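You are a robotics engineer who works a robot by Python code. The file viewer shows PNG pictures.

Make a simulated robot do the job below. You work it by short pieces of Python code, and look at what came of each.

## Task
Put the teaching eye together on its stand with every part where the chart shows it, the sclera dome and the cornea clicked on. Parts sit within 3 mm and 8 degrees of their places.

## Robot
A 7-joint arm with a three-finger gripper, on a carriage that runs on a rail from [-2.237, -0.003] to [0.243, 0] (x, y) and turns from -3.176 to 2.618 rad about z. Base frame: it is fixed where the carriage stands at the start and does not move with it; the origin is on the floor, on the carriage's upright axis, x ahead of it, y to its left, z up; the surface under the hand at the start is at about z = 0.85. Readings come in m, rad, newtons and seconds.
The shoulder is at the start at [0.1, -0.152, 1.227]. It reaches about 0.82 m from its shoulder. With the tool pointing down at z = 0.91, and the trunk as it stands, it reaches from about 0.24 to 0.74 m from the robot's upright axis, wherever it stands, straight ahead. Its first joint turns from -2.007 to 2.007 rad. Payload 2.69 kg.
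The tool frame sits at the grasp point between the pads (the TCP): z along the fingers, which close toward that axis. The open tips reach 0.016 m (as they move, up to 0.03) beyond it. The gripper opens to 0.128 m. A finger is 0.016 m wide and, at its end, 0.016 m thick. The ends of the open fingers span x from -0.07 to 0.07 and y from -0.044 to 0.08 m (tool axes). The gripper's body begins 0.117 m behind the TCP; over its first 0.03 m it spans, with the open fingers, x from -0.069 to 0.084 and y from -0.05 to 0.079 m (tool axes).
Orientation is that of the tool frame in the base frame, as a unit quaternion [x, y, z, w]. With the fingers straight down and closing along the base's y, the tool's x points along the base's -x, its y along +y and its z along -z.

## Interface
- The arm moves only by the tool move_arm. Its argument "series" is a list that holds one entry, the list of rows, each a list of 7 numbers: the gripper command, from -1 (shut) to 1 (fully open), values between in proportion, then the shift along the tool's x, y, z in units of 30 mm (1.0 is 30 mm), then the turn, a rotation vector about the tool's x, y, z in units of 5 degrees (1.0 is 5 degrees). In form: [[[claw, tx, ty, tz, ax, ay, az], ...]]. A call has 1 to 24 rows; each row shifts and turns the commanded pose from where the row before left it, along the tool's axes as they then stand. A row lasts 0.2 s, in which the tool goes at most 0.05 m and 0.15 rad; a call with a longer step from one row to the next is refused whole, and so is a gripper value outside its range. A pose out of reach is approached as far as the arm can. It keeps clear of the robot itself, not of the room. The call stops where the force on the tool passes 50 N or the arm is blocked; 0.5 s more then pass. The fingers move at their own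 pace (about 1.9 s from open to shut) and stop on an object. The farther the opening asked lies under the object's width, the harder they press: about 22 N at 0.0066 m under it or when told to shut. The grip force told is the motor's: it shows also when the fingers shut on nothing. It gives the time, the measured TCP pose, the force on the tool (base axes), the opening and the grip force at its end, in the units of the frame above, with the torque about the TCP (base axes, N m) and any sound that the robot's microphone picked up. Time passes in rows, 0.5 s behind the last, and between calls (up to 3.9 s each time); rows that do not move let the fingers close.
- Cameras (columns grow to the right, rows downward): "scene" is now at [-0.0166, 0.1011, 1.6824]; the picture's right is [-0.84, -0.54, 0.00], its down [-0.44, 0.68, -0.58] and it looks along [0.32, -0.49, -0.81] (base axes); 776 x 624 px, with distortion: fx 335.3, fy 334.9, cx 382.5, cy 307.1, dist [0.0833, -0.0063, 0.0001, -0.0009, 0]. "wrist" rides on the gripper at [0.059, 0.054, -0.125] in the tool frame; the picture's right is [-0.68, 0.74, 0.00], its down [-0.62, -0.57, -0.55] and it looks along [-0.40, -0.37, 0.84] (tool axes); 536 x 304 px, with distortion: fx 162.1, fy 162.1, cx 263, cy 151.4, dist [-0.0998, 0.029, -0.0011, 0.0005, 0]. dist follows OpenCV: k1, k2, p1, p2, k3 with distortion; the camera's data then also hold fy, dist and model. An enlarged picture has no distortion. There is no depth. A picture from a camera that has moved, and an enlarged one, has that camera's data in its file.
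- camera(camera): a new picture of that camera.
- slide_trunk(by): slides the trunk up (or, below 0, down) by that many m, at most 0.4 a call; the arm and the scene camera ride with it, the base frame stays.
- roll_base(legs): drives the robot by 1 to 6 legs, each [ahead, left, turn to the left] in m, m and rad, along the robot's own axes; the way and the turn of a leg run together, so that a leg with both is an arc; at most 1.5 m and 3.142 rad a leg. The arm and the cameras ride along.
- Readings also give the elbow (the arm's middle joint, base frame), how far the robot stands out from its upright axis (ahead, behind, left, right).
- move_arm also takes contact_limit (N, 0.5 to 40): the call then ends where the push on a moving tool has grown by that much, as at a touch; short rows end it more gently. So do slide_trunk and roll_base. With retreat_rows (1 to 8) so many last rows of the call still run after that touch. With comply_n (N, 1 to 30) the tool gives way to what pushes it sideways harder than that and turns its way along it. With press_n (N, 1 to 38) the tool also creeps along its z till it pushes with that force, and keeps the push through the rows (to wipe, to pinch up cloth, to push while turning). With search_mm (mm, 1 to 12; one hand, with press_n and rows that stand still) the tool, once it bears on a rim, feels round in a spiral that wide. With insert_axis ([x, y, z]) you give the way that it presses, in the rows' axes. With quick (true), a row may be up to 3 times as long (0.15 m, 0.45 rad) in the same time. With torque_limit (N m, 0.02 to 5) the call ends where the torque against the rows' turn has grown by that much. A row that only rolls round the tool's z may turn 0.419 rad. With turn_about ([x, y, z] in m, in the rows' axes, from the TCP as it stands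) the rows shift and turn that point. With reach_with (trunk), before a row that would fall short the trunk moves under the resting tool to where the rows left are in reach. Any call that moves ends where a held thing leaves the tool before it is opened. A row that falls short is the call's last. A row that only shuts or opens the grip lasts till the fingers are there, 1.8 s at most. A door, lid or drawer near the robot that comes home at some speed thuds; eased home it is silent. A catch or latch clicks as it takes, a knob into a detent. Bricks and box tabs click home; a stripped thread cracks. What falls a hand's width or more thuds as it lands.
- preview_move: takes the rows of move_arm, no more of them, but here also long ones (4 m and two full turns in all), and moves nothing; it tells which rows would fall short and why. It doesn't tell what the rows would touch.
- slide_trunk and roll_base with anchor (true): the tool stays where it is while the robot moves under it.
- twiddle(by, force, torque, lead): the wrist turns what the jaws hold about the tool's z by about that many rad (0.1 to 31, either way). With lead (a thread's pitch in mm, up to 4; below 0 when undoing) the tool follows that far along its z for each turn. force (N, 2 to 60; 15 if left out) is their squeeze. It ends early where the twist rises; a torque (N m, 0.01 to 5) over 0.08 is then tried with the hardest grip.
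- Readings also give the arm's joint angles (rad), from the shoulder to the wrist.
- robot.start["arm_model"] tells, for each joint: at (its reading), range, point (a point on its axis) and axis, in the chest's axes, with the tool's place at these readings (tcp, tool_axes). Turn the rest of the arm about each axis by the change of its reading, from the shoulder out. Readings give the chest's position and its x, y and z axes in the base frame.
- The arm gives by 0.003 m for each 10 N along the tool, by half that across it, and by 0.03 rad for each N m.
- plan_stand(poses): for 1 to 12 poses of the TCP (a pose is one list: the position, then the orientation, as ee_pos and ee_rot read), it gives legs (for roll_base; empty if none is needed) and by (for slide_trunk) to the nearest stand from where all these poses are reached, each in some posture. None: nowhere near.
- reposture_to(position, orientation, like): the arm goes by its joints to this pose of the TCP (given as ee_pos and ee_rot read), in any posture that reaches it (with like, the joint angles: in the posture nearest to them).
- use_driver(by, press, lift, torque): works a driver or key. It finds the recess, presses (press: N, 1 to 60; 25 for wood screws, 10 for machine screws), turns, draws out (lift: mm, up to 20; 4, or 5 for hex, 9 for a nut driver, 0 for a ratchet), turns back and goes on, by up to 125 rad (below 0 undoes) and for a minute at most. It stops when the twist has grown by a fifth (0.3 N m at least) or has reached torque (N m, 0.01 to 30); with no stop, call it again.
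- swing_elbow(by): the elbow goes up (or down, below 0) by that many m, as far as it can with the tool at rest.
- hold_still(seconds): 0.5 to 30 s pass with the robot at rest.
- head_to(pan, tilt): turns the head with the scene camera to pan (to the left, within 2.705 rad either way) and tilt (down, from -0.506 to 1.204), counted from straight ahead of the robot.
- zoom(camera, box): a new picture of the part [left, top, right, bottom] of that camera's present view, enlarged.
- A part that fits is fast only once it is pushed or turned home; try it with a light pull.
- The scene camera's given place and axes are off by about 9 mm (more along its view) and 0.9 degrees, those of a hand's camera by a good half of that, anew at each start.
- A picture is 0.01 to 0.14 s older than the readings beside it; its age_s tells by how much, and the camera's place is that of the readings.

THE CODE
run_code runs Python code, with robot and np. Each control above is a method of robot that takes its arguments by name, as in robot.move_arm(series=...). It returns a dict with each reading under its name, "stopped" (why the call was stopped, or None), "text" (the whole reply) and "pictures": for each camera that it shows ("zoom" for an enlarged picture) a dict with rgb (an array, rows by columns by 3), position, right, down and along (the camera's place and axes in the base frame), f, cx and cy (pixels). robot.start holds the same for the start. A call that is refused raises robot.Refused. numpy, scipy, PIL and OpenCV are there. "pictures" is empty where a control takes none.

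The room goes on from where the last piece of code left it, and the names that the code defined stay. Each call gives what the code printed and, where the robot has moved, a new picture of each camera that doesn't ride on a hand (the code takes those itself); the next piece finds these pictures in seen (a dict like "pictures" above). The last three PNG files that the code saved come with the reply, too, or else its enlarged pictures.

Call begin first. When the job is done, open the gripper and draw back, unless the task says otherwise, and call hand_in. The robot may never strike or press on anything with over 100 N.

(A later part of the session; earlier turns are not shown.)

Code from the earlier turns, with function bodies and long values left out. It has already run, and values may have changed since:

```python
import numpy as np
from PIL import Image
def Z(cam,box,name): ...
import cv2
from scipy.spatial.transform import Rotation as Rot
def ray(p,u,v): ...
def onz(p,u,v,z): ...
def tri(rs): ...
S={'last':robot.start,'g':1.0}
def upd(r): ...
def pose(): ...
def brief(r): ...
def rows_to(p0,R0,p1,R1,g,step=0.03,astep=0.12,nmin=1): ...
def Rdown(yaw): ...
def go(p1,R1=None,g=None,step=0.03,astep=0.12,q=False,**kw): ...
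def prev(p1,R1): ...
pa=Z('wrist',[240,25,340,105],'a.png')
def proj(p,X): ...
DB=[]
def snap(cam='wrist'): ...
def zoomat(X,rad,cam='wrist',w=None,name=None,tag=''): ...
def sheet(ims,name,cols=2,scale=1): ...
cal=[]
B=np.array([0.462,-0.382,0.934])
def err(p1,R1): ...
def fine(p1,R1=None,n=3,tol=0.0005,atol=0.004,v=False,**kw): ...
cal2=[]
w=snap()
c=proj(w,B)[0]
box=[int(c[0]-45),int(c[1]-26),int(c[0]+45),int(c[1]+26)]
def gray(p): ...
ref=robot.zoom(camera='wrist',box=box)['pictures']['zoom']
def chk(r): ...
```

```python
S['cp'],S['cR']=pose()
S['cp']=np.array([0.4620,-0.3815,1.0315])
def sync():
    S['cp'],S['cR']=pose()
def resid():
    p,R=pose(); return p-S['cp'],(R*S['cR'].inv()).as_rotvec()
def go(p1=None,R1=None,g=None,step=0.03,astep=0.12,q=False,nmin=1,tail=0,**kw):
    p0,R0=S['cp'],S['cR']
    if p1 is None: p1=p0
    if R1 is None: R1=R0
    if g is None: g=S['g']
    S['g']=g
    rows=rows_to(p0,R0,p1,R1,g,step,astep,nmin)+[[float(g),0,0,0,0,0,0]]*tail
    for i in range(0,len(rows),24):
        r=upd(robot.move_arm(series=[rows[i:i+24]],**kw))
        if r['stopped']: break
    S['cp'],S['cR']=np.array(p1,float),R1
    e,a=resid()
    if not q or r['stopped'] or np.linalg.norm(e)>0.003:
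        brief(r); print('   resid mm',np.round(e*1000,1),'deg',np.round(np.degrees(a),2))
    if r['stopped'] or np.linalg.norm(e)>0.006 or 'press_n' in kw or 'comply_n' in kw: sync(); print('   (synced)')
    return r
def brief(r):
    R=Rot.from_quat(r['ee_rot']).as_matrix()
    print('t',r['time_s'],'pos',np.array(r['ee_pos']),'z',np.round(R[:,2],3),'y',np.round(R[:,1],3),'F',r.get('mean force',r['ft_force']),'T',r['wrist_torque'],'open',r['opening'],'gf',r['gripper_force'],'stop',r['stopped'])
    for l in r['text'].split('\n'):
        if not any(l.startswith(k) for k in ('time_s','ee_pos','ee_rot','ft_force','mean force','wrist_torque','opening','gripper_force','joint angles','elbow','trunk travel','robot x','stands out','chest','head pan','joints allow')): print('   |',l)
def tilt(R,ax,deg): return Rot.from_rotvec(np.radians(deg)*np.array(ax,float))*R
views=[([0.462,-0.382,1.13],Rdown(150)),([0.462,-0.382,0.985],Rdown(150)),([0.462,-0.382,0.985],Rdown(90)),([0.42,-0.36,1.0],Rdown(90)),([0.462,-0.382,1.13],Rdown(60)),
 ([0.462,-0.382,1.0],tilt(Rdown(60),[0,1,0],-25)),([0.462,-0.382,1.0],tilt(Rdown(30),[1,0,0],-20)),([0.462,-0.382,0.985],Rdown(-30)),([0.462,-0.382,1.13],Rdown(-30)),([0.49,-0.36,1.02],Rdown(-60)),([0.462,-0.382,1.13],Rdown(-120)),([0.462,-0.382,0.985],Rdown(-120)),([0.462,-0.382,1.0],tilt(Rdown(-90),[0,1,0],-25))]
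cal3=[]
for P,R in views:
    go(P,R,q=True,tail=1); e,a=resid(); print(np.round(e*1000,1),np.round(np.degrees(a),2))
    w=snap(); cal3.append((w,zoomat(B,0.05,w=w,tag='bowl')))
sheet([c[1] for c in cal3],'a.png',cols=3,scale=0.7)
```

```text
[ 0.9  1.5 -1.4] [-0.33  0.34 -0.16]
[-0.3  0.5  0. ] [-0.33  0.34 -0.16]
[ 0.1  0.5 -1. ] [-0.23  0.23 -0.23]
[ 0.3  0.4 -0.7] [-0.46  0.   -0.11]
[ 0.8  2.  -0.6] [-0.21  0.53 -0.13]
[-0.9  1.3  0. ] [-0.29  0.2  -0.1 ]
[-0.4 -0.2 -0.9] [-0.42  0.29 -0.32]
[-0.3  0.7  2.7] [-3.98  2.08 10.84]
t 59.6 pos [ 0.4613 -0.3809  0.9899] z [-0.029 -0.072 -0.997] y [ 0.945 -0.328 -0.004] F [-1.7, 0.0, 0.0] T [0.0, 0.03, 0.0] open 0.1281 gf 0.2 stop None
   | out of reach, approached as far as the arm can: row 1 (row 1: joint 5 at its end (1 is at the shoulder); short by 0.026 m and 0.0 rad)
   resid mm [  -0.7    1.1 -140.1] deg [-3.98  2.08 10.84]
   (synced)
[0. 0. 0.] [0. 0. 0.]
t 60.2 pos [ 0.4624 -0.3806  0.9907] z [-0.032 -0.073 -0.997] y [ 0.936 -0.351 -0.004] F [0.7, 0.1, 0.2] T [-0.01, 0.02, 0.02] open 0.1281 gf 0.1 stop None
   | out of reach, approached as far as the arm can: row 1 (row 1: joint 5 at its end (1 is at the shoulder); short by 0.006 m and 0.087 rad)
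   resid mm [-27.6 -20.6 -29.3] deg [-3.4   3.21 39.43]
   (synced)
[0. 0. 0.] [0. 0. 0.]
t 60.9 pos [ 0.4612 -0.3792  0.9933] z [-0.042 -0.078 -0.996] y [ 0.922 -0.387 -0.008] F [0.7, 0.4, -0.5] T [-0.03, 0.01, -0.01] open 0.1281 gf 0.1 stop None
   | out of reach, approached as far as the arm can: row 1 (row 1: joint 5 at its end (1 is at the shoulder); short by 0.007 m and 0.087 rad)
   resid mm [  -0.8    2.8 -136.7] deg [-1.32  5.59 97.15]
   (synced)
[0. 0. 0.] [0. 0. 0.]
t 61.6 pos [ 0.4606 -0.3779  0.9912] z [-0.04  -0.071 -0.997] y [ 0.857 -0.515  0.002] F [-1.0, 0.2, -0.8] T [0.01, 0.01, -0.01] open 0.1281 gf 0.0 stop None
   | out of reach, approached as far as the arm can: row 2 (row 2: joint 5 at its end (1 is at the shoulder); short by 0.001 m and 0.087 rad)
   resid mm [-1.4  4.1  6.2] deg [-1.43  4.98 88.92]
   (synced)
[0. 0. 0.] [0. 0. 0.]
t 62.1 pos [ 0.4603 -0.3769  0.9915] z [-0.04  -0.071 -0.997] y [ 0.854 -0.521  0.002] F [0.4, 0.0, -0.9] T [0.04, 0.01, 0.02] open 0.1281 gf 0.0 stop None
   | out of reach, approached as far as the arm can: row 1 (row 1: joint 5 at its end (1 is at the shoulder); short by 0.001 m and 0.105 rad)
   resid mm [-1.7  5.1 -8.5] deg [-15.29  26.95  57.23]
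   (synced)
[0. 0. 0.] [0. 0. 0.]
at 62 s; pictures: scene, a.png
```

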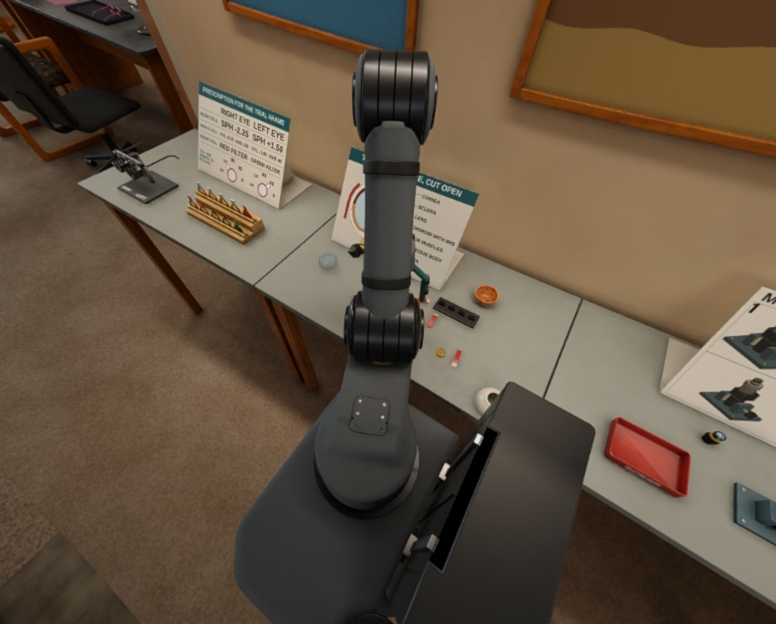

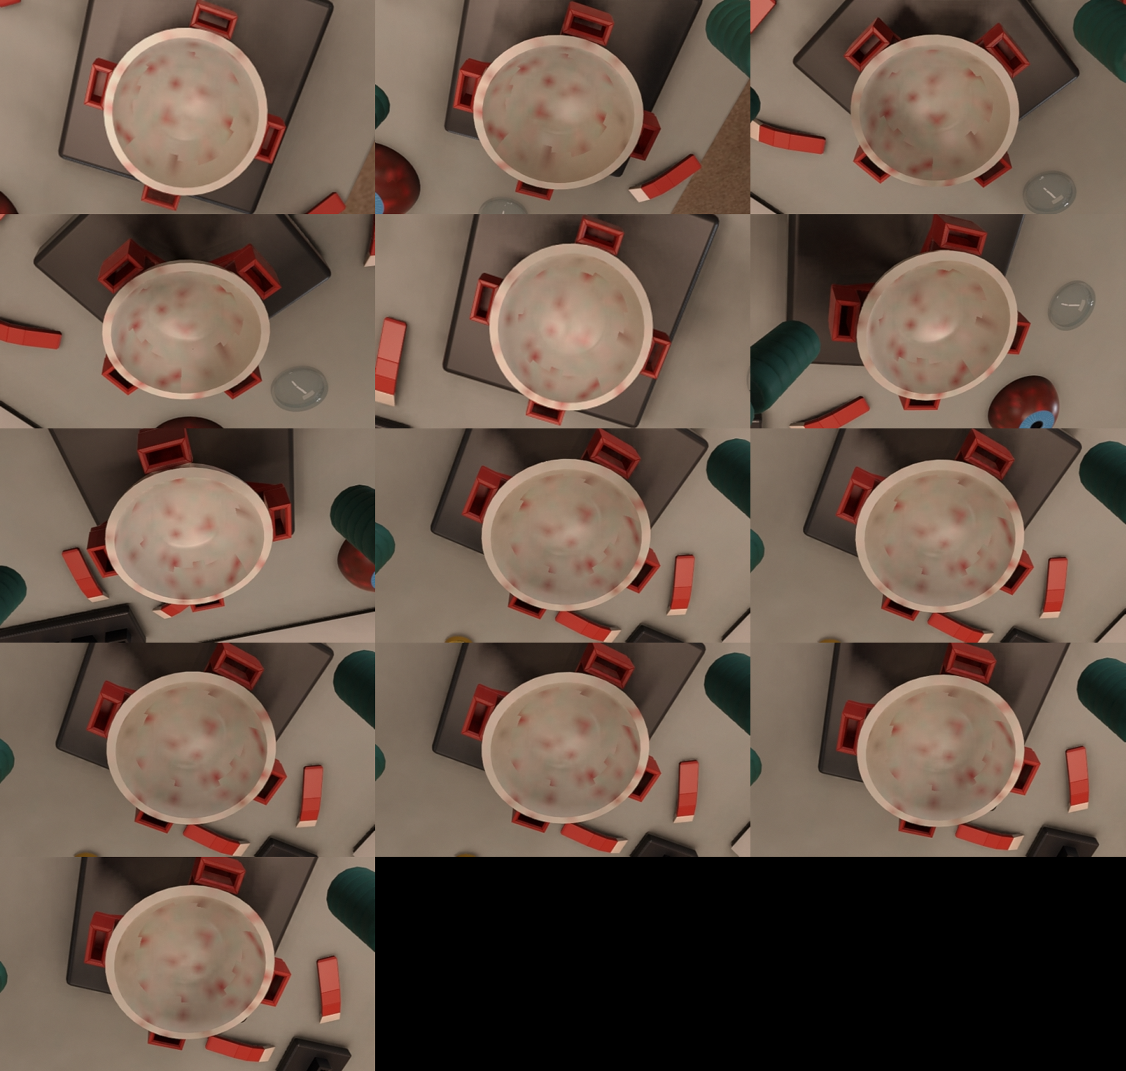

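```python
print(S['last']['text'])
AM=robot.start['arm_model']
def fk(q,chest=None,full=False):
    Rm=np.eye(3);t=np.zeros(3);pts=[]
    for i in range(7):
        a=np.array(AM['axis'][i]);a=a/np.linalg.norm(a);p=np.array(AM['point'][i])
        pts.append(Rm@p+t)
        Ri=Rot.from_rotvec(a*(q[i]-AM['at'][i])).as_matrix()
        t=t+Rm@(p-Ri@p);Rm=Rm@Ri
    if chest is None: chest=np.array(S['last']['chest position'])
    T=np.array(AM['tool_axes']).T
    P=Rm@np.array(AM['tcp'])+t+chest
    if full: return P,Rm@T,np.array(pts)+chest
    return P,Rm@T
print(fk(S['last']['joint angles'],full=True))
print(pose()[1].as_matrix())
```

```text
time_s: 62.1
ee_pos: [0.4603, -0.3769, 0.9915]
ee_rot: [0.871, 0.489, -0.035, 0.021]
ft_force: [0.4, 0.0, -0.9]
wrist_torque: [0.04, 0.01, 0.02]
opening: 0.1281
gripper_force: 0.0
joint angles: [1.14, -0.101, 0.461, 2.436, 2.861, -0.251, -1.662]
elbow: [0.4257, -0.2755, 1.4856]
out of reach, approached as far as the arm can: row 1 (row 1: joint 5 at its end (1 is at the shoulder); short by 0.001 m and 0.105 rad)
joints allow a turn about the tool's z of: [4.712, -1.396]
trunk travel left (down, up): [-0.864, 0.126]
robot x, y, heading: [0.2224, 0.0018, 0.001]
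stands out: [0.347, 2.668, 0.231, 0.439]
chest position: [0.2209, -0.0001, 1.2477]
chest axes: [[1.0, -0.0014, 0.0001], [0.0014, 1.0, 0.0001], [-0.0001, -0.0001, 1.0]]
head pan, tilt: [-1.0, 0.948]
(array([ 0.4612, -0.3779,  0.9926]), array([[ 0.521 ,  0.8525, -0.0426],
       [ 0.8496, -0.5227, -0.0708],
       [-0.0826,  0.0007, -0.9966]]), array([[ 0.2809, -0.0001,  1.1477],
       [ 0.3465, -0.1428,  1.2277],
       [ 0.3465, -0.1428,  1.2477],
       [ 0.4272, -0.28  ,  1.4893],
       [ 0.4537, -0.3249,  1.4254],
       [ 0.4731, -0.3581,  1.2716],
       [ 0.4702, -0.363 ,  1.2019]]))
[[ 0.519   0.8538 -0.0405]
 [ 0.8509 -0.5206 -0.0709]
 [-0.0816  0.0024 -0.9967]]
at 62 s; pictures: none, as the robot has not moved
```

```python
r=upd(robot.slide_trunk(by=0.12)); brief(r); sync()
q0=np.array(r['joint angles'])
q1=np.array([1.14,-0.2,0.35,2.25,-0.2,0.65,1.2])
for s in np.linspace(0,1,7): 
    P,Rm=fk(q0+(q1-q0)*s); print(P,Rm[:,2])
```

```text
t 64.0 pos [ 0.4613 -0.3767  1.1109] z [-0.04  -0.071 -0.997] y [ 0.854 -0.521  0.002] F [-1.1, 0.1, 0.3] T [0.0, 0.0, 0.01] open 0.1281 gf 0.0 stop None
[ 0.4616 -0.378   1.1104] [-0.0437 -0.0702 -0.9966]
[ 0.4972 -0.4275  1.1252] [ 0.0602 -0.2356 -0.97  ]
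[ 0.5472 -0.443   1.1427] [ 0.2153 -0.2814 -0.9351]
[ 0.5858 -0.4248  1.1548] [ 0.3301 -0.2081 -0.9207]
[ 0.593  -0.3898  1.158 ] [ 0.3328 -0.0766 -0.9399]
[ 0.5626 -0.3637  1.1558] [ 0.2017  0.0213 -0.9792]
[ 0.5052 -0.3693  1.1593] [-0.0252  0.0046 -0.9997]
at 64 s; pictures: scene
```

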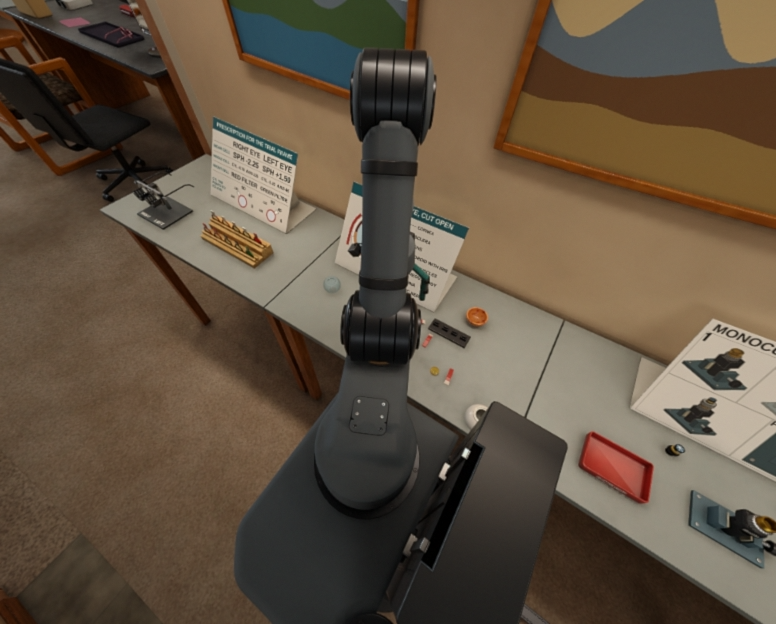

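```python
P,Rm=fk(q1); print(Rm)
yaw=np.degrees(np.arctan2(Rm[1,1],Rm[0,1]));print(yaw)
r=upd(robot.reposture_to(position=[0.505,-0.369,1.16],orientation=list(Rdown(yaw).as_quat()),like=list(q1))); brief(r); print(r['joint angles']); sync()
r=upd(robot.slide_trunk(by=-0.22,anchor=True)); brief(r); print(r['joint angles'],r['chest position']); sync()
```

```text
[[ 0.6502  0.7594 -0.0252]
 [ 0.7597 -0.6503  0.0046]
 [-0.0129 -0.0221 -0.9997]]
-40.57609804568506
t 68.2 pos [ 0.5044 -0.3693  1.16  ] z [ 0.  0. -1.] y [ 0.759 -0.651  0.   ] F [-0.1, 0.0, 0.3] T [-0.01, -0.01, -0.02] open 0.1281 gf 0.1 stop None
[1.117, -0.148, 0.346, 2.281, -0.154, 0.599, 1.157]
t 71.9 pos [ 0.5045 -0.3695  1.1618] z [ 0.  0. -1.] y [ 0.759 -0.651  0.   ] F [0.4, 0.2, 0.6] T [-0.01, -0.02, -0.01] open 0.1281 gf 0.0 stop None
[1.154, -0.204, 0.021, 1.676, -0.534, 1.738, 0.794] [0.2204, -0.0009, 1.1489]
at 72 s; pictures: scene
```

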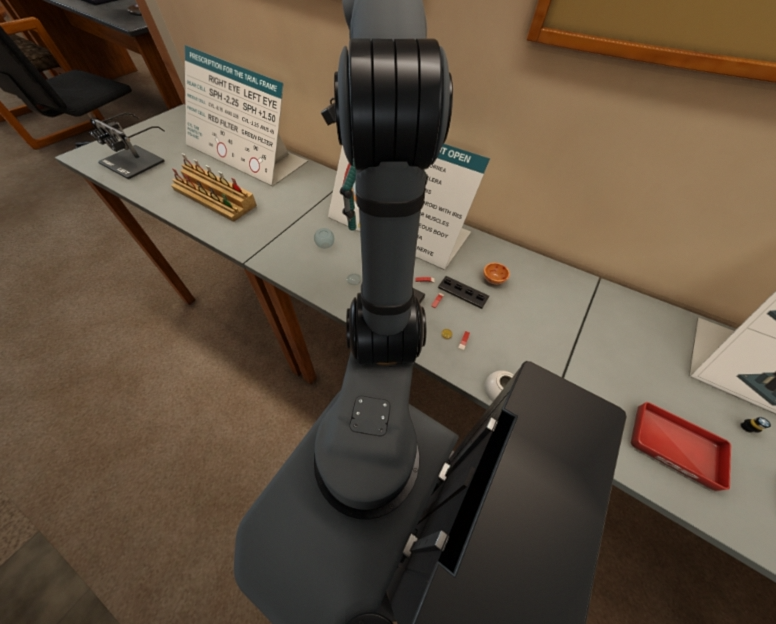

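```python
class Short(Exception): pass
def go(p1=None,R1=None,g=None,step=0.03,astep=0.12,q=False,nmin=1,tail=0,check=True,**kw):
    p0,R0=S['cp'],S['cR']
    if p1 is None: p1=p0
    if R1 is None: R1=R0
    if g is None: g=S['g']
    if check and (np.linalg.norm(np.array(p1)-p0)>0.02 or (R0.inv()*R1).magnitude()>0.1):
        pr=robot.preview_move(series=[rows_to(p0,R0,p1,R1,g,0.05,0.15)[:24] if (R0.inv()*R1).magnitude()<3.5 else []])
        if 'every row is in reach' not in pr['text']: raise Short(pr['text'])
    S['g']=g
    rows=rows_to(p0,R0,p1,R1,g,step,astep,nmin)+[[float(g),0,0,0,0,0,0]]*tail
    for i in range(0,len(rows),24):
        r=upd(robot.move_arm(series=[rows[i:i+24]],**kw))
        if r['stopped'] or 'out of reach' in r['text']: break
    S['cp'],S['cR']=np.array(p1,float),R1
    e,a=resid()
    bad='out of reach' in r['text']
    if not q or r['stopped'] or bad or np.linalg.norm(e)>0.003:
        brief(r); print('   resid mm',np.round(e*1000,1),'deg',np.round(np.degrees(a),2))
    if r['stopped'] or bad or np.linalg.norm(e)>0.006 or 'press_n' in kw or 'comply_n' in kw: sync(); print('   (synced)')
    if bad: raise Short(r['text'])
    if r['stopped'] and not kw: raise Short('stopped: '+str(r['stopped']))
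    return r
views=[([0.462,-0.382,1.13],Rdown(-30)),([0.49,-0.36,1.02],Rdown(-60)),([0.462,-0.382,1.13],Rdown(-120)),([0.462,-0.382,0.985],Rdown(-120)),([0.462,-0.382,1.0],tilt(Rdown(-90),[0,1,0],-25)),([0.462,-0.382,1.05],Rdown(-60))]
for P,R in views:
    go(P,R,q=True,tail=1); e,a=resid(); print(np.round(e*1000,1),np.round(np.degrees(a),2),S['last']['joint angles'])
    w=snap(); cal3.append((w,zoomat(B,0.05,w=w,tag='bowl')))
go([0.60,-0.42,1.05],Rdown(0),q=True,tail=1)
w=snap(); Image.fromarray(w['rgb']).save('b.png')
```

```text
[ 1.3 -0.1 -2.1] [-0.1  -0.06  0.26] [1.26, -0.215, -0.005, 1.843, -0.456, 1.555, 0.586]
[ 0.3 -0.5 -1.5] [0.11 0.03 0.02] [1.07, -0.045, 0.099, 2.217, -0.255, 0.965, 1.333]
t 76.8 pos [ 0.4633 -0.3809  1.1269] z [ 0.002  0.001 -1.   ] y [-0.499 -0.867 -0.002] F [0.7, 1.0, -0.1] T [0.01, -0.04, -0.04] open 0.1281 gf 0.0 stop None
   resid mm [ 1.3  1.1 -3.1] deg [ 0.08 -0.14  0.09]
[ 1.3  1.1 -3.1] [ 0.08 -0.14  0.09] [1.025, 0.164, -0.009, 1.841, -0.456, 1.562, 2.014]
t 78.3 pos [ 0.4624 -0.3814  0.9812] z [ 0.002  0.001 -1.   ] y [-0.497 -0.868 -0.002] F [-0.1, -0.5, -0.6] T [-0.02, 0.0, -0.02] open 0.1281 gf 0.1 stop None
   resid mm [ 0.4  0.6 -3.8] deg [ 0.08 -0.14  0.2 ]
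[ 0.4  0.6 -3.8] [ 0.08 -0.14  0.2 ] [0.981, 0.234, 0.208, 2.244, -0.204, 0.805, 2.234]
[ 0.2  0.1 -2. ] [-0.06  0.29 -0.25] [1.384, 0.031, 0.126, 2.433, 0.555, 0.759, 0.911]
[ 0.1 -1.  -1.7] [-0.25  0.05 -0.09] [1.199, -0.122, 0.063, 2.112, -0.312, 1.129, 1.237]
t 84.1 pos [ 0.6006 -0.4185  1.0472] z [-0.001 -0.001 -1.   ] y [ 1.    -0.    -0.001] F [-0.5, -0.3, -0.1] T [0.0, -0.02, -0.02] open 0.1281 gf 0.1 stop None
   resid mm [ 0.6  1.5 -2.8] deg [-0.08  0.08  0.  ]
at 84 s; pictures: scene, b.png
```

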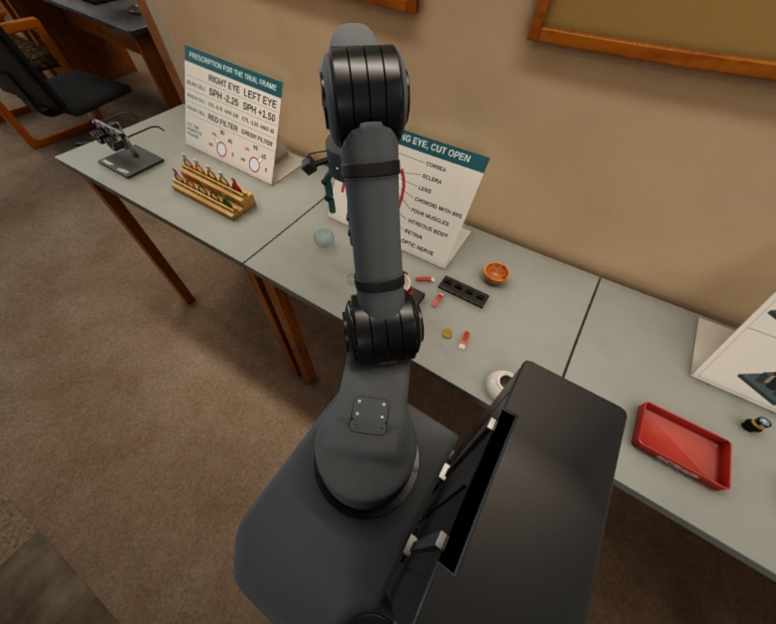

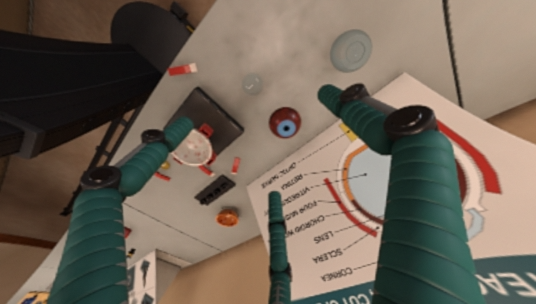

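```python
from scipy.optimize import least_squares
from scipy.ndimage import map_coordinates, gaussian_filter
def Rc(p): 
    M=np.c_[p['right'],p['down'],p['along']]; U,_,Vt=np.linalg.svd(M); return U@Vt
CAL={'x':np.zeros(6)}
def cor(p,x=None):
    # corrected camera
    if p.get('cam','wrist')!='wrist' or p.get('cored'): return p
    if x is None: x=CAL['x']
    M=Rc(p); M2=M@Rot.from_rotvec(x[3:]).as_matrix()
    o=dict(p); o['position']=np.array(p['position'])+M@x[:3]; o['right'],o['down'],o['along']=M2.T; o['cored']=True
    return o
def circ(c,r,n=72,a0=0,a1=2*np.pi,R=None):
    a=np.linspace(a0,a1,n,endpoint=False); v=r*np.c_[np.cos(a),np.sin(a),0*a]
    if R is not None: v=v@np.array(R).T
    return np.array(c)+v
def edges(p,uv,nrm,half=10,sign=0,chan=None,sig=0.8):
    im=p['rgb'].astype(float)
    out=[];st=[]
    s=np.arange(-half,half+0.01,0.25)
    ims=[gaussian_filter(im[...,k],sig) for k in range(3)] if chan is None else [gaussian_filter(im@np.array(chan,float),sig)]
    for (u,v),n in zip(uv,nrm):
        pu=u+s*n[0];pv=v+s*n[1]
        if pu.min()<1 or pv.min()<1 or pu.max()>im.shape[1]-2 or pv.max()>im.shape[0]-2: out.append((np.nan,np.nan));st.append(0);continue
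        gs=np.array([np.gradient(map_coordinates(I,[pv,pu],order=1),s) for I in ims])
        g=np.sqrt((gs**2).sum(0)) if sign==0 else sign*gs.sum(0)
        g=gaussian_filter(g,2);k=np.argmax(g);out.append((pu[k],pv[k]));st.append(g[k])
    return np.array(out),np.array(st)
def normals(uv):
    t=np.roll(uv,-1,0)-np.roll(uv,1,0);n=np.c_[t[:,1],-t[:,0]];n/=np.linalg.norm(n,axis=1)[:,None]
    if ((uv-uv.mean(0))*n).sum()<0:n=-n
    return n
def raysN(p,uv):
    d=((uv[:,0]-p['cx'])/p['f'])[:,None]*p['right']+((uv[:,1]-p['cy'])/p['f'])[:,None]*p['down']+p['along']
    return d/np.linalg.norm(d,axis=1)[:,None]
def planepts(p,uv,z):
    d=raysN(p,uv);o=np.array(p['position']);return o+d*((z-o[2])/d[:,2])[:,None]
def ransac_ell(e,it=300,thr=1.0):
    e=e[~np.isnan(e[:,0])];best=None;rng=np.random.default_rng(0)
    m=e.mean(0);x=(e-m)/100
    D=np.c_[x[:,0]**2,x[:,0]*x[:,1],x[:,1]**2,x[:,0],x[:,1]]
    def dist(c):
        f=D@c-1;g=np.hypot(2*c[0]*x[:,0]+c[1]*x[:,1]+c[3],c[1]*x[:,0]+2*c[2]*x[:,1]+c[4]);return np.abs(f/g)*100
    for _ in range(it):
        i=rng.choice(len(e),5,replace=False)
        try:c=np.linalg.solve(D[i],np.ones(5))
        except: continue
        k=dist(c)<thr
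        if best is None or k.sum()>best.sum():best=k
    c=np.linalg.lstsq(D[best],np.ones(best.sum()),rcond=None)[0]
    return e[dist(c)<thr]
views=[p for p in DB if p['tag']=='bowl']
p=views[3];print(planepts(p,np.array([[147.,150],[386,152],[160,150],[373,150]]),0.934))
obs=[];vis=[]
for p in views:
    uv=proj(p,circ(B,0.036,120));e,st=edges(p,uv,normals(uv),half=16,sign=-1,chan=[0.3,1,1]);e=ransac_ell(e);obs.append(e)
    im=p['rgb'].copy()
    for u,v in e: cv2.circle(im,(int(round(u)),int(round(v))),1,(0,255,0),-1)
    vis.append(im)
print([len(e) for e in obs])
sheet(vis,'a.png',cols=5,scale=0.6)
```

```text
[[ 0.492  -0.3537  0.934 ]
 [ 0.4376 -0.4118  0.934 ]
 [ 0.4891 -0.3569  0.934 ]
 [ 0.4411 -0.4091  0.934 ]]
[76, 104, 89, 120, 120, 120, 120, 102, 116, 103, 108, 74, 79, 72, 119, 93, 111, 118, 118, 119, 119, 117, 120, 120, 120, 119, 86, 120, 120]
at 84 s; pictures: a.png
```

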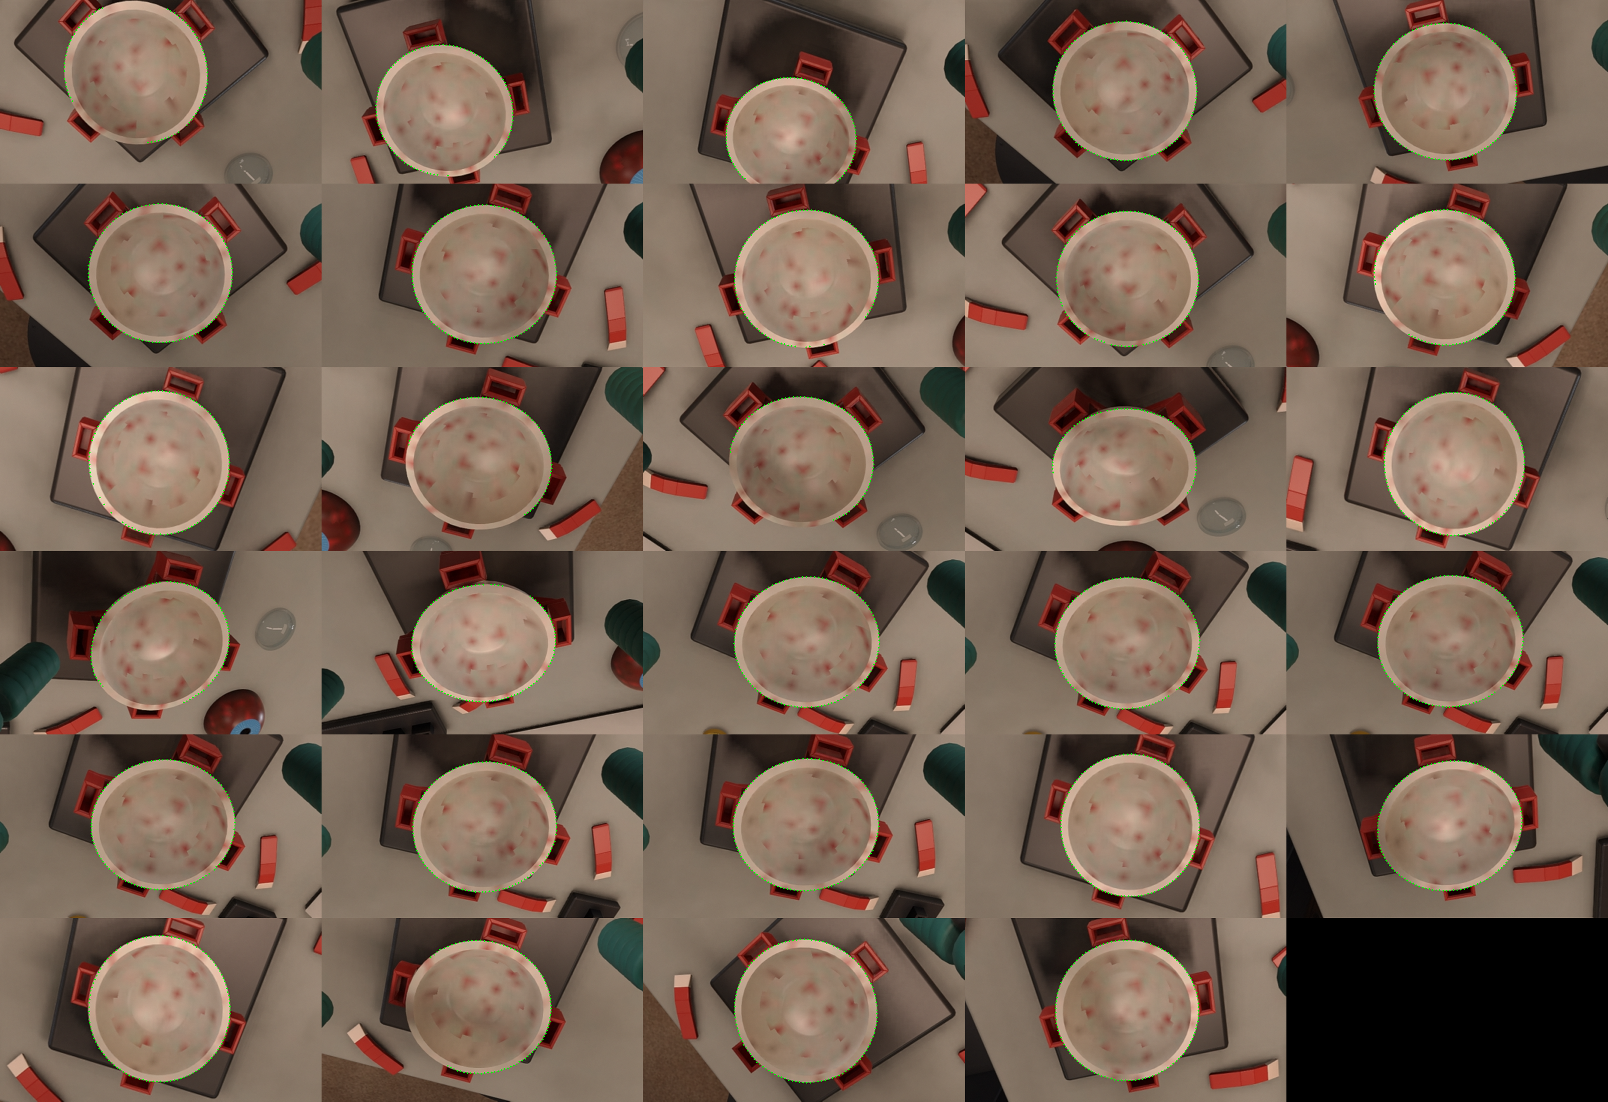

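```python
def pert(p,d):
    o=dict(p);Rm=Rot.from_rotvec(d[3:]).as_matrix();t=p['tcp']
    o['position']=t+Rm@(np.array(p['position'])-t)+d[:3]
    for k in('right','down','along'):o[k]=Rm@np.array(p[k])
    return o
def resf(x):
    out=[x[:3]/0.004,x[3:6]/0.008]
    c=x[6:9];r=x[9]
    for i,(p,e) in enumerate(zip(views,obs)):
        d=x[10+6*i:16+6*i]
        P=planepts(pert(cor(p,x[:6]),d),e[::3],c[2])
        out.append((np.linalg.norm(P[:,:2]-c[:2],axis=1)-r)/0.00012)
        out.append(d[:3]/0.0004);out.append(d[3:]/0.0018)
    return np.concatenate(out)
x0=np.r_[np.zeros(6),B,0.039,np.zeros(6*len(views))]
sol=least_squares(resf,x0,x_scale=0.001,loss='soft_l1')
J=sol.jac;C=np.linalg.inv(J.T@J)
print(sol.x[:10]*1000,'\n',np.sqrt(np.diag(C))[:10]*1000,np.sqrt(np.mean(sol.fun**2)))
D=sol.x[10:].reshape(-1,6);print(D.std(0)*1000)
CAL['x']=sol.x[:6];B=sol.x[6:9].copy()
```

```text
[   2.3378   -5.176     7.2065   -9.0626   -5.1032   -5.717   463.617  -383.1905  936.7417   37.8978] 
 [0.4447 0.4694 0.6921 0.9261 2.7227 3.5992 0.1215 0.1123 0.744  0.0934] 0.8984827248836437
[0.548  0.3351 0.6192 2.044  1.1133 0.0914]
at 84 s; pictures: none, as the robot has not moved
```

```python
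_go=go
def go(*a,**kw):
    r=_go(*a,**kw)
    if not r['stopped'] and np.linalg.norm(r['ft_force'])<3.0 and kw.get('adapt',True):
        e,an=resid(); S['cp']=S['cp']+0.25*e; S['cR']=Rot.from_rotvec(0.25*an)*S['cR']
    return r
S['cp']=S['cp']+np.array([0.0006,0.0003,-0.0024])
def zoomat(X,rad,cam='wrist',w=None,name=None,tag=''):
    if w is None: w=snap(cam)
    w=dict(w); w['cam']=cam; wc=cor(w)
    H,Wd=w['rgb'].shape[:2]
    c=proj(wc,X)[0]
    pts=np.array(X)+rad*np.array([w['down'],-np.array(w['down']),w['right'],-np.array(w['right'])])
    uv=proj(wc,pts); hh=max(np.abs(uv[:,1]-c[1]).max(),H/12); hw=max(np.abs(uv[:,0]-c[0]).max(),Wd/12)
    box=[int(max(0,c[0]-hw)),int(max(0,c[1]-hh)),int(min(Wd,c[0]+hw)),int(min(H,c[1]+hh))]
    p=robot.zoom(camera=cam,box=box)['pictures']['zoom']
    p['cam']=cam;p['tcp']=np.array(S['last']['ee_pos']);p['q']=np.array(S['last']['ee_rot']);p['tag']=tag;p['id']=len(DB);p['joints']=S['last']['joint angles'];p['open']=S['last']['opening']
    DB.append(p)
    p=cor(p)
    if name: Image.fromarray(p['rgb']).save(name)
    return p
go([0.70,-0.40,1.03],tilt(Rdown(43),[1,0,0],-35),q=True,tail=1)
w=snap(); Image.fromarray(w['rgb']).save('b.png')
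```

```text
at 86 s; pictures: scene, b.png
```

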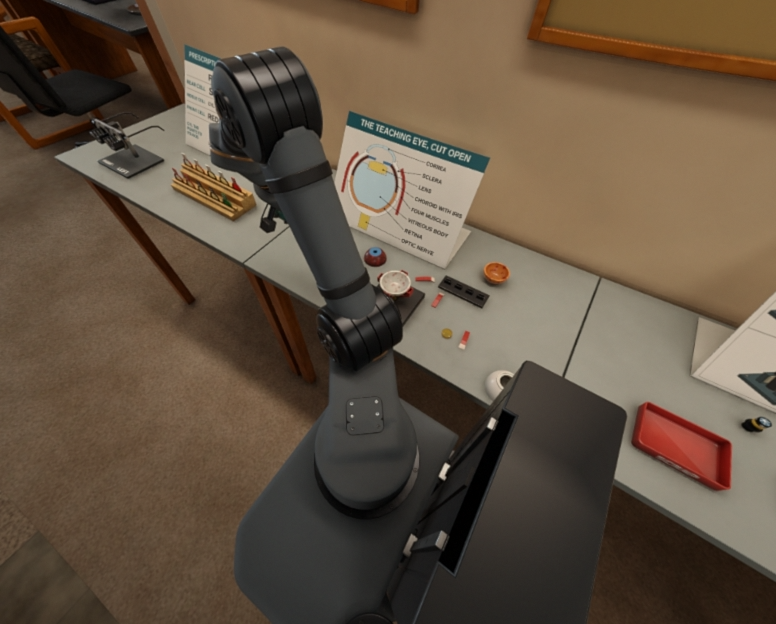

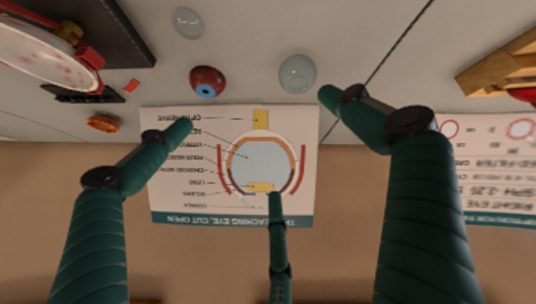

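```python
def ZW(box,cam='wrist',name=None,tag=''):
    p=robot.zoom(camera=cam,box=box)['pictures']['zoom']
    p['cam']=cam;p['tcp']=np.array(S['last']['ee_pos']);p['q']=np.array(S['last']['ee_rot']);p['tag']=tag;p['id']=len(DB);p['open']=S['last']['opening'];DB.append(p);p=cor(p)
    if name: Image.fromarray(p['rgb']).save(name)
    return p
c1=ZW([130,95,330,235]); c2=ZW([210,120,310,215])
c3=ZW([325,100,500,275],'scene'); c4=ZW([330,135,420,235],'scene')
sheet([c1,c2],'a.png',cols=1,scale=1.5); Image.fromarray(c3['rgb']).save('b.png');Image.fromarray(c4['rgb']).save('c.png')
```

```text
at 86 s; pictures: a.png, b.png, c.png
```

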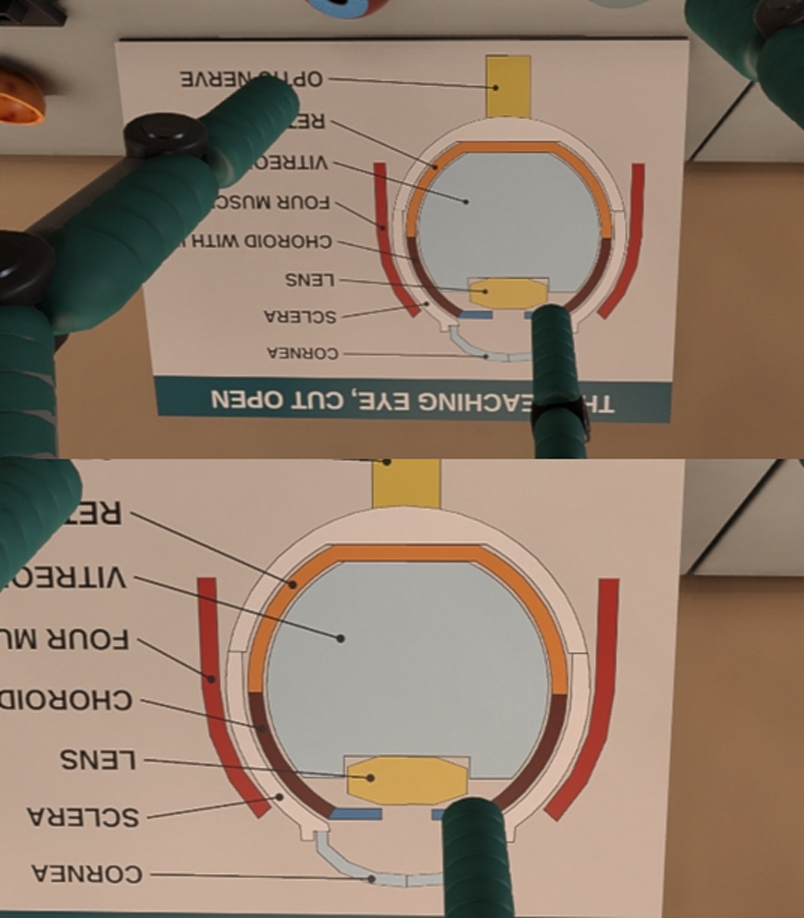

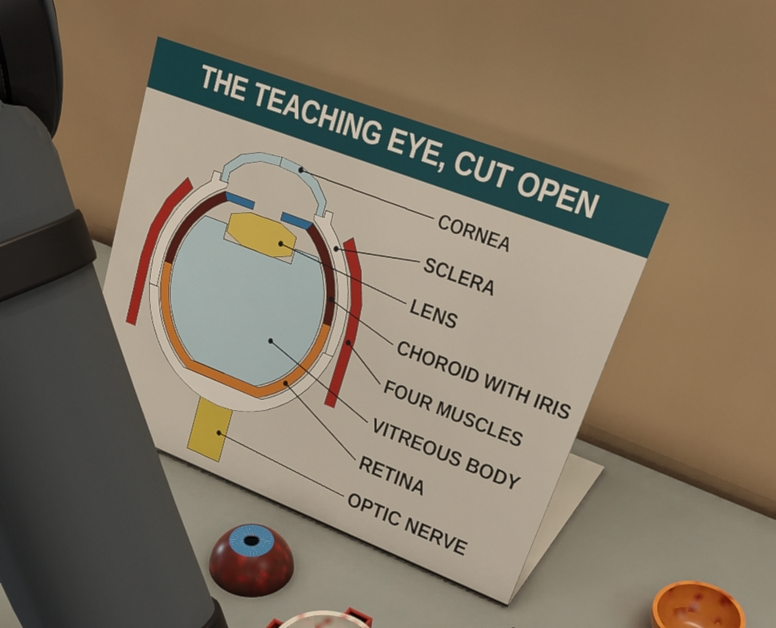

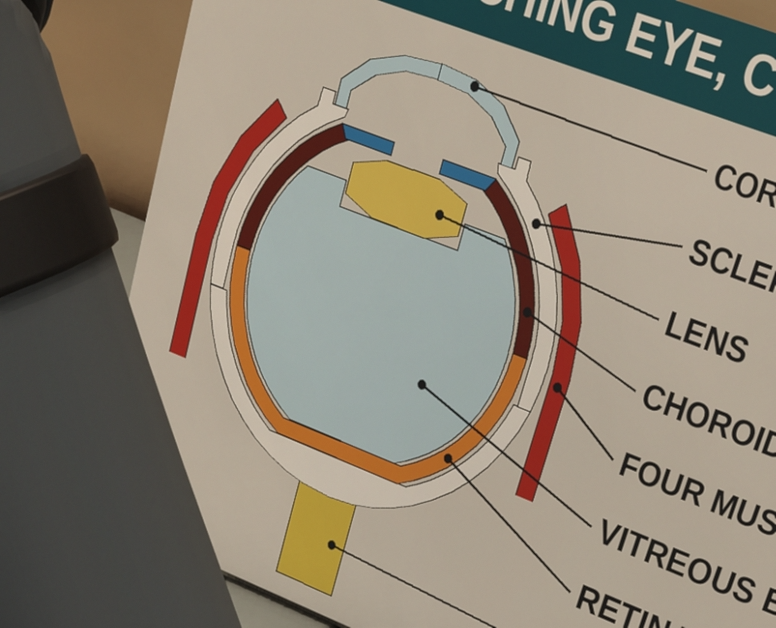

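```python
cw=np.array([(690,41),(117,42),(158,415),(671,423)])/1.5  # BL,BR,TR,TL as seen upright
def rect(x):
    o=np.array([x[0],x[1],0.851]);a=x[2];t=x[3]
    u=np.array([-np.cos(a),-np.sin(a),0]);n=np.cross([0,0,1],u)
    v=np.array([0,0,1.])*np.cos(t)+n*np.sin(t)
    return o,u,v,np.array([o,o+u*x[4],o+u*x[4]+v*x[5],o+v*x[5]])
s=least_squares(lambda x:(proj(c1,rect(x)[3])-cw).ravel(),[0.82,-0.56,0,0.2,0.4,0.28]);print(s.x,s.fun)
o,u,v,cs=rect(s.x);print(cs)
N=1200;su=np.linspace(0.0,0.24,N);sv=np.linspace(0.25,0.01,N)
G=o+su[None,:,None]*u+sv[:,None,None]*v
uv=proj(c2,G.reshape(-1,3)).reshape(N,N,2).astype(np.float32)
imr=cv2.remap(c2['rgb'],uv[...,0],uv[...,1],cv2.INTER_CUBIC)
Image.fromarray(imr).save('a.png')
```

```text
[ 0.8272 -0.5637  0.0201  0.5147  0.4247  0.3018] [ 0.04   -0.0385  0.0165  0.0397 -0.0196  0.0823 -0.0437 -0.0807]
[[ 0.8272 -0.5637  0.851 ]
 [ 0.4025 -0.5723  0.851 ]
 [ 0.4055 -0.7208  1.1137]
 [ 0.8302 -0.7123  1.1137]]
at 86 s; pictures: a.png
```

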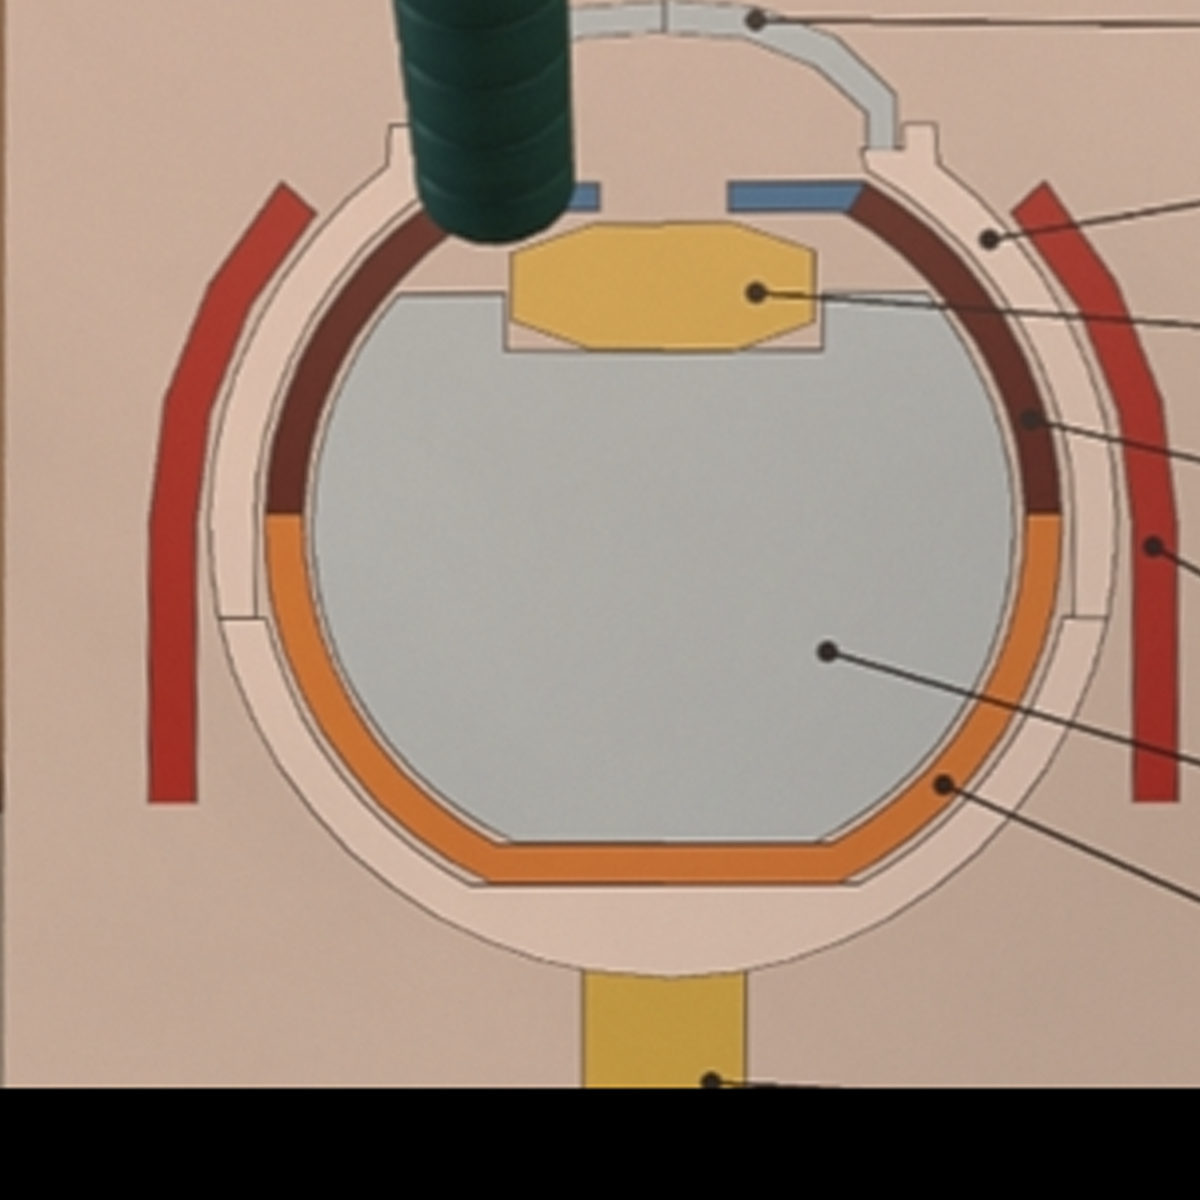

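```python
obj={'vit':[0.775,-0.455,0.875],'chor':[0.60,-0.495,0.865],'cornea':[0.60,-0.385,0.855],'m4':[0.54,-0.275,0.853],'m2':[0.374,-0.457,0.853],'m3':[0.4376,-0.50,0.853],'m1':[0.257,-0.38,0.853],'lens':[0.30,-0.371,0.855],'dome':[0.135,-0.313,0.87],'retina':[0.275,-0.615,0.87],'rack':[0.319,-0.516,0.86]}
V={k:[] for k in obj}
def look(k,rad=0.04,w=None):
    p=zoomat(obj[k],rad,w=w,tag=k);V[k].append(p);return p
go([0.75,-0.43,1.0],Rdown(43),q=True,tail=1)
w=snap();a=[w,look('vit',0.045,w)]
go([0.60,-0.42,0.99],Rdown(43),q=True,tail=1)
w=snap();a+=[w,look('chor',0.045,w),look('cornea',0.03,w)]
go([0.56,-0.29,0.99],Rdown(43),q=True,tail=1)
w=snap();a+=[look('m4',0.035,w)]
sheet(a,'a.png')
```

```text
at 92 s; pictures: scene, a.png
```

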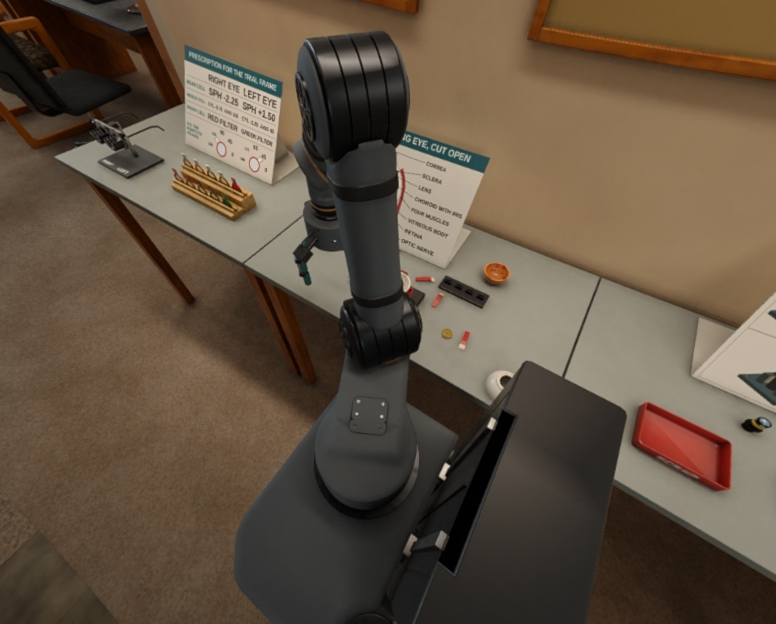

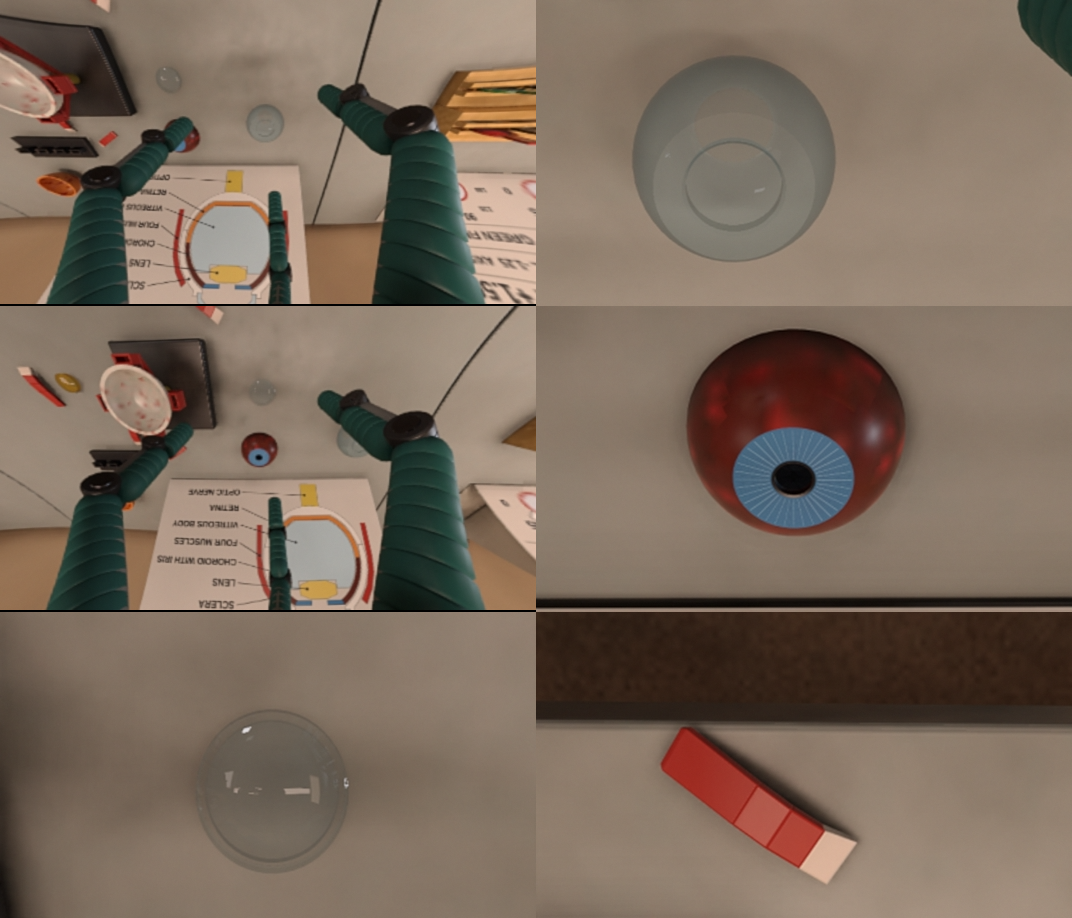

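```python
obj['vit']=list(onz(V['vit'][0],734-536,158,0.878)); obj['chor']=list(onz(V['chor'][0],793-536,478-306,0.8786)-[0,0,0.012]); obj['cornea']=list(onz(V['cornea'][0],273,791-612,0.853)); obj['m4']=list(onz(V['m4'][0],760-536,805-612,0.855))
print(obj)
a=[]
go([0.58,-0.32,0.99],Rdown(-60),q=True,tail=1)
w=snap();a+=[look('m4',0.035,w),look('cornea',0.03,w)]
go([0.62,-0.45,0.99],Rdown(-60),q=True,tail=1)
w=snap();a+=[look('chor',0.045,w),look('cornea',0.03,w)]
go([0.76,-0.44,1.0],Rdown(-60),q=True,tail=1)
w=snap();a+=[look('vit',0.045,w)]
go([0.74,-0.44,1.0],Rdown(130),q=True,tail=1,check=True) if False else None
go([0.74,-0.44,1.0],Rdown(30),q=True)
go([0.74,-0.44,1.0],Rdown(130),q=True,tail=1)
w=snap();a+=[look('vit',0.045,w)]
go([0.58,-0.45,1.0],Rdown(130),q=True,tail=1)
w=snap();a+=[look('chor',0.045,w),look('cornea',0.03,w)]
go([0.54,-0.30,1.0],Rdown(130),q=True,tail=1)
w=snap();a+=[look('m4',0.035,w)]
sheet(a,'a.png',cols=3)
```

```text
{'vit': [np.float64(0.753897390050757), np.float64(-0.45346645671954056), np.float64(0.878)], 'chor': [np.float64(0.5959874976549981), np.float64(-0.49096097077637113), np.float64(0.8666)], 'cornea': [np.float64(0.600415761026687), np.float64(-0.3899289809575464), np.float64(0.853)], 'm4': [np.float64(0.5268408685290935), np.float64(-0.28300709307303484), np.float64(0.855)], 'm2': [0.374, -0.457, 0.853], 'm3': [0.4376, -0.5, 0.853], 'm1': [0.257, -0.38, 0.853], 'lens': [0.3, -0.371, 0.855], 'dome': [0.135, -0.313, 0.87], 'retina': [0.275, -0.615, 0.87], 'rack': [0.319, -0.516, 0.86]}
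at 109 s; pictures: scene, a.png
```

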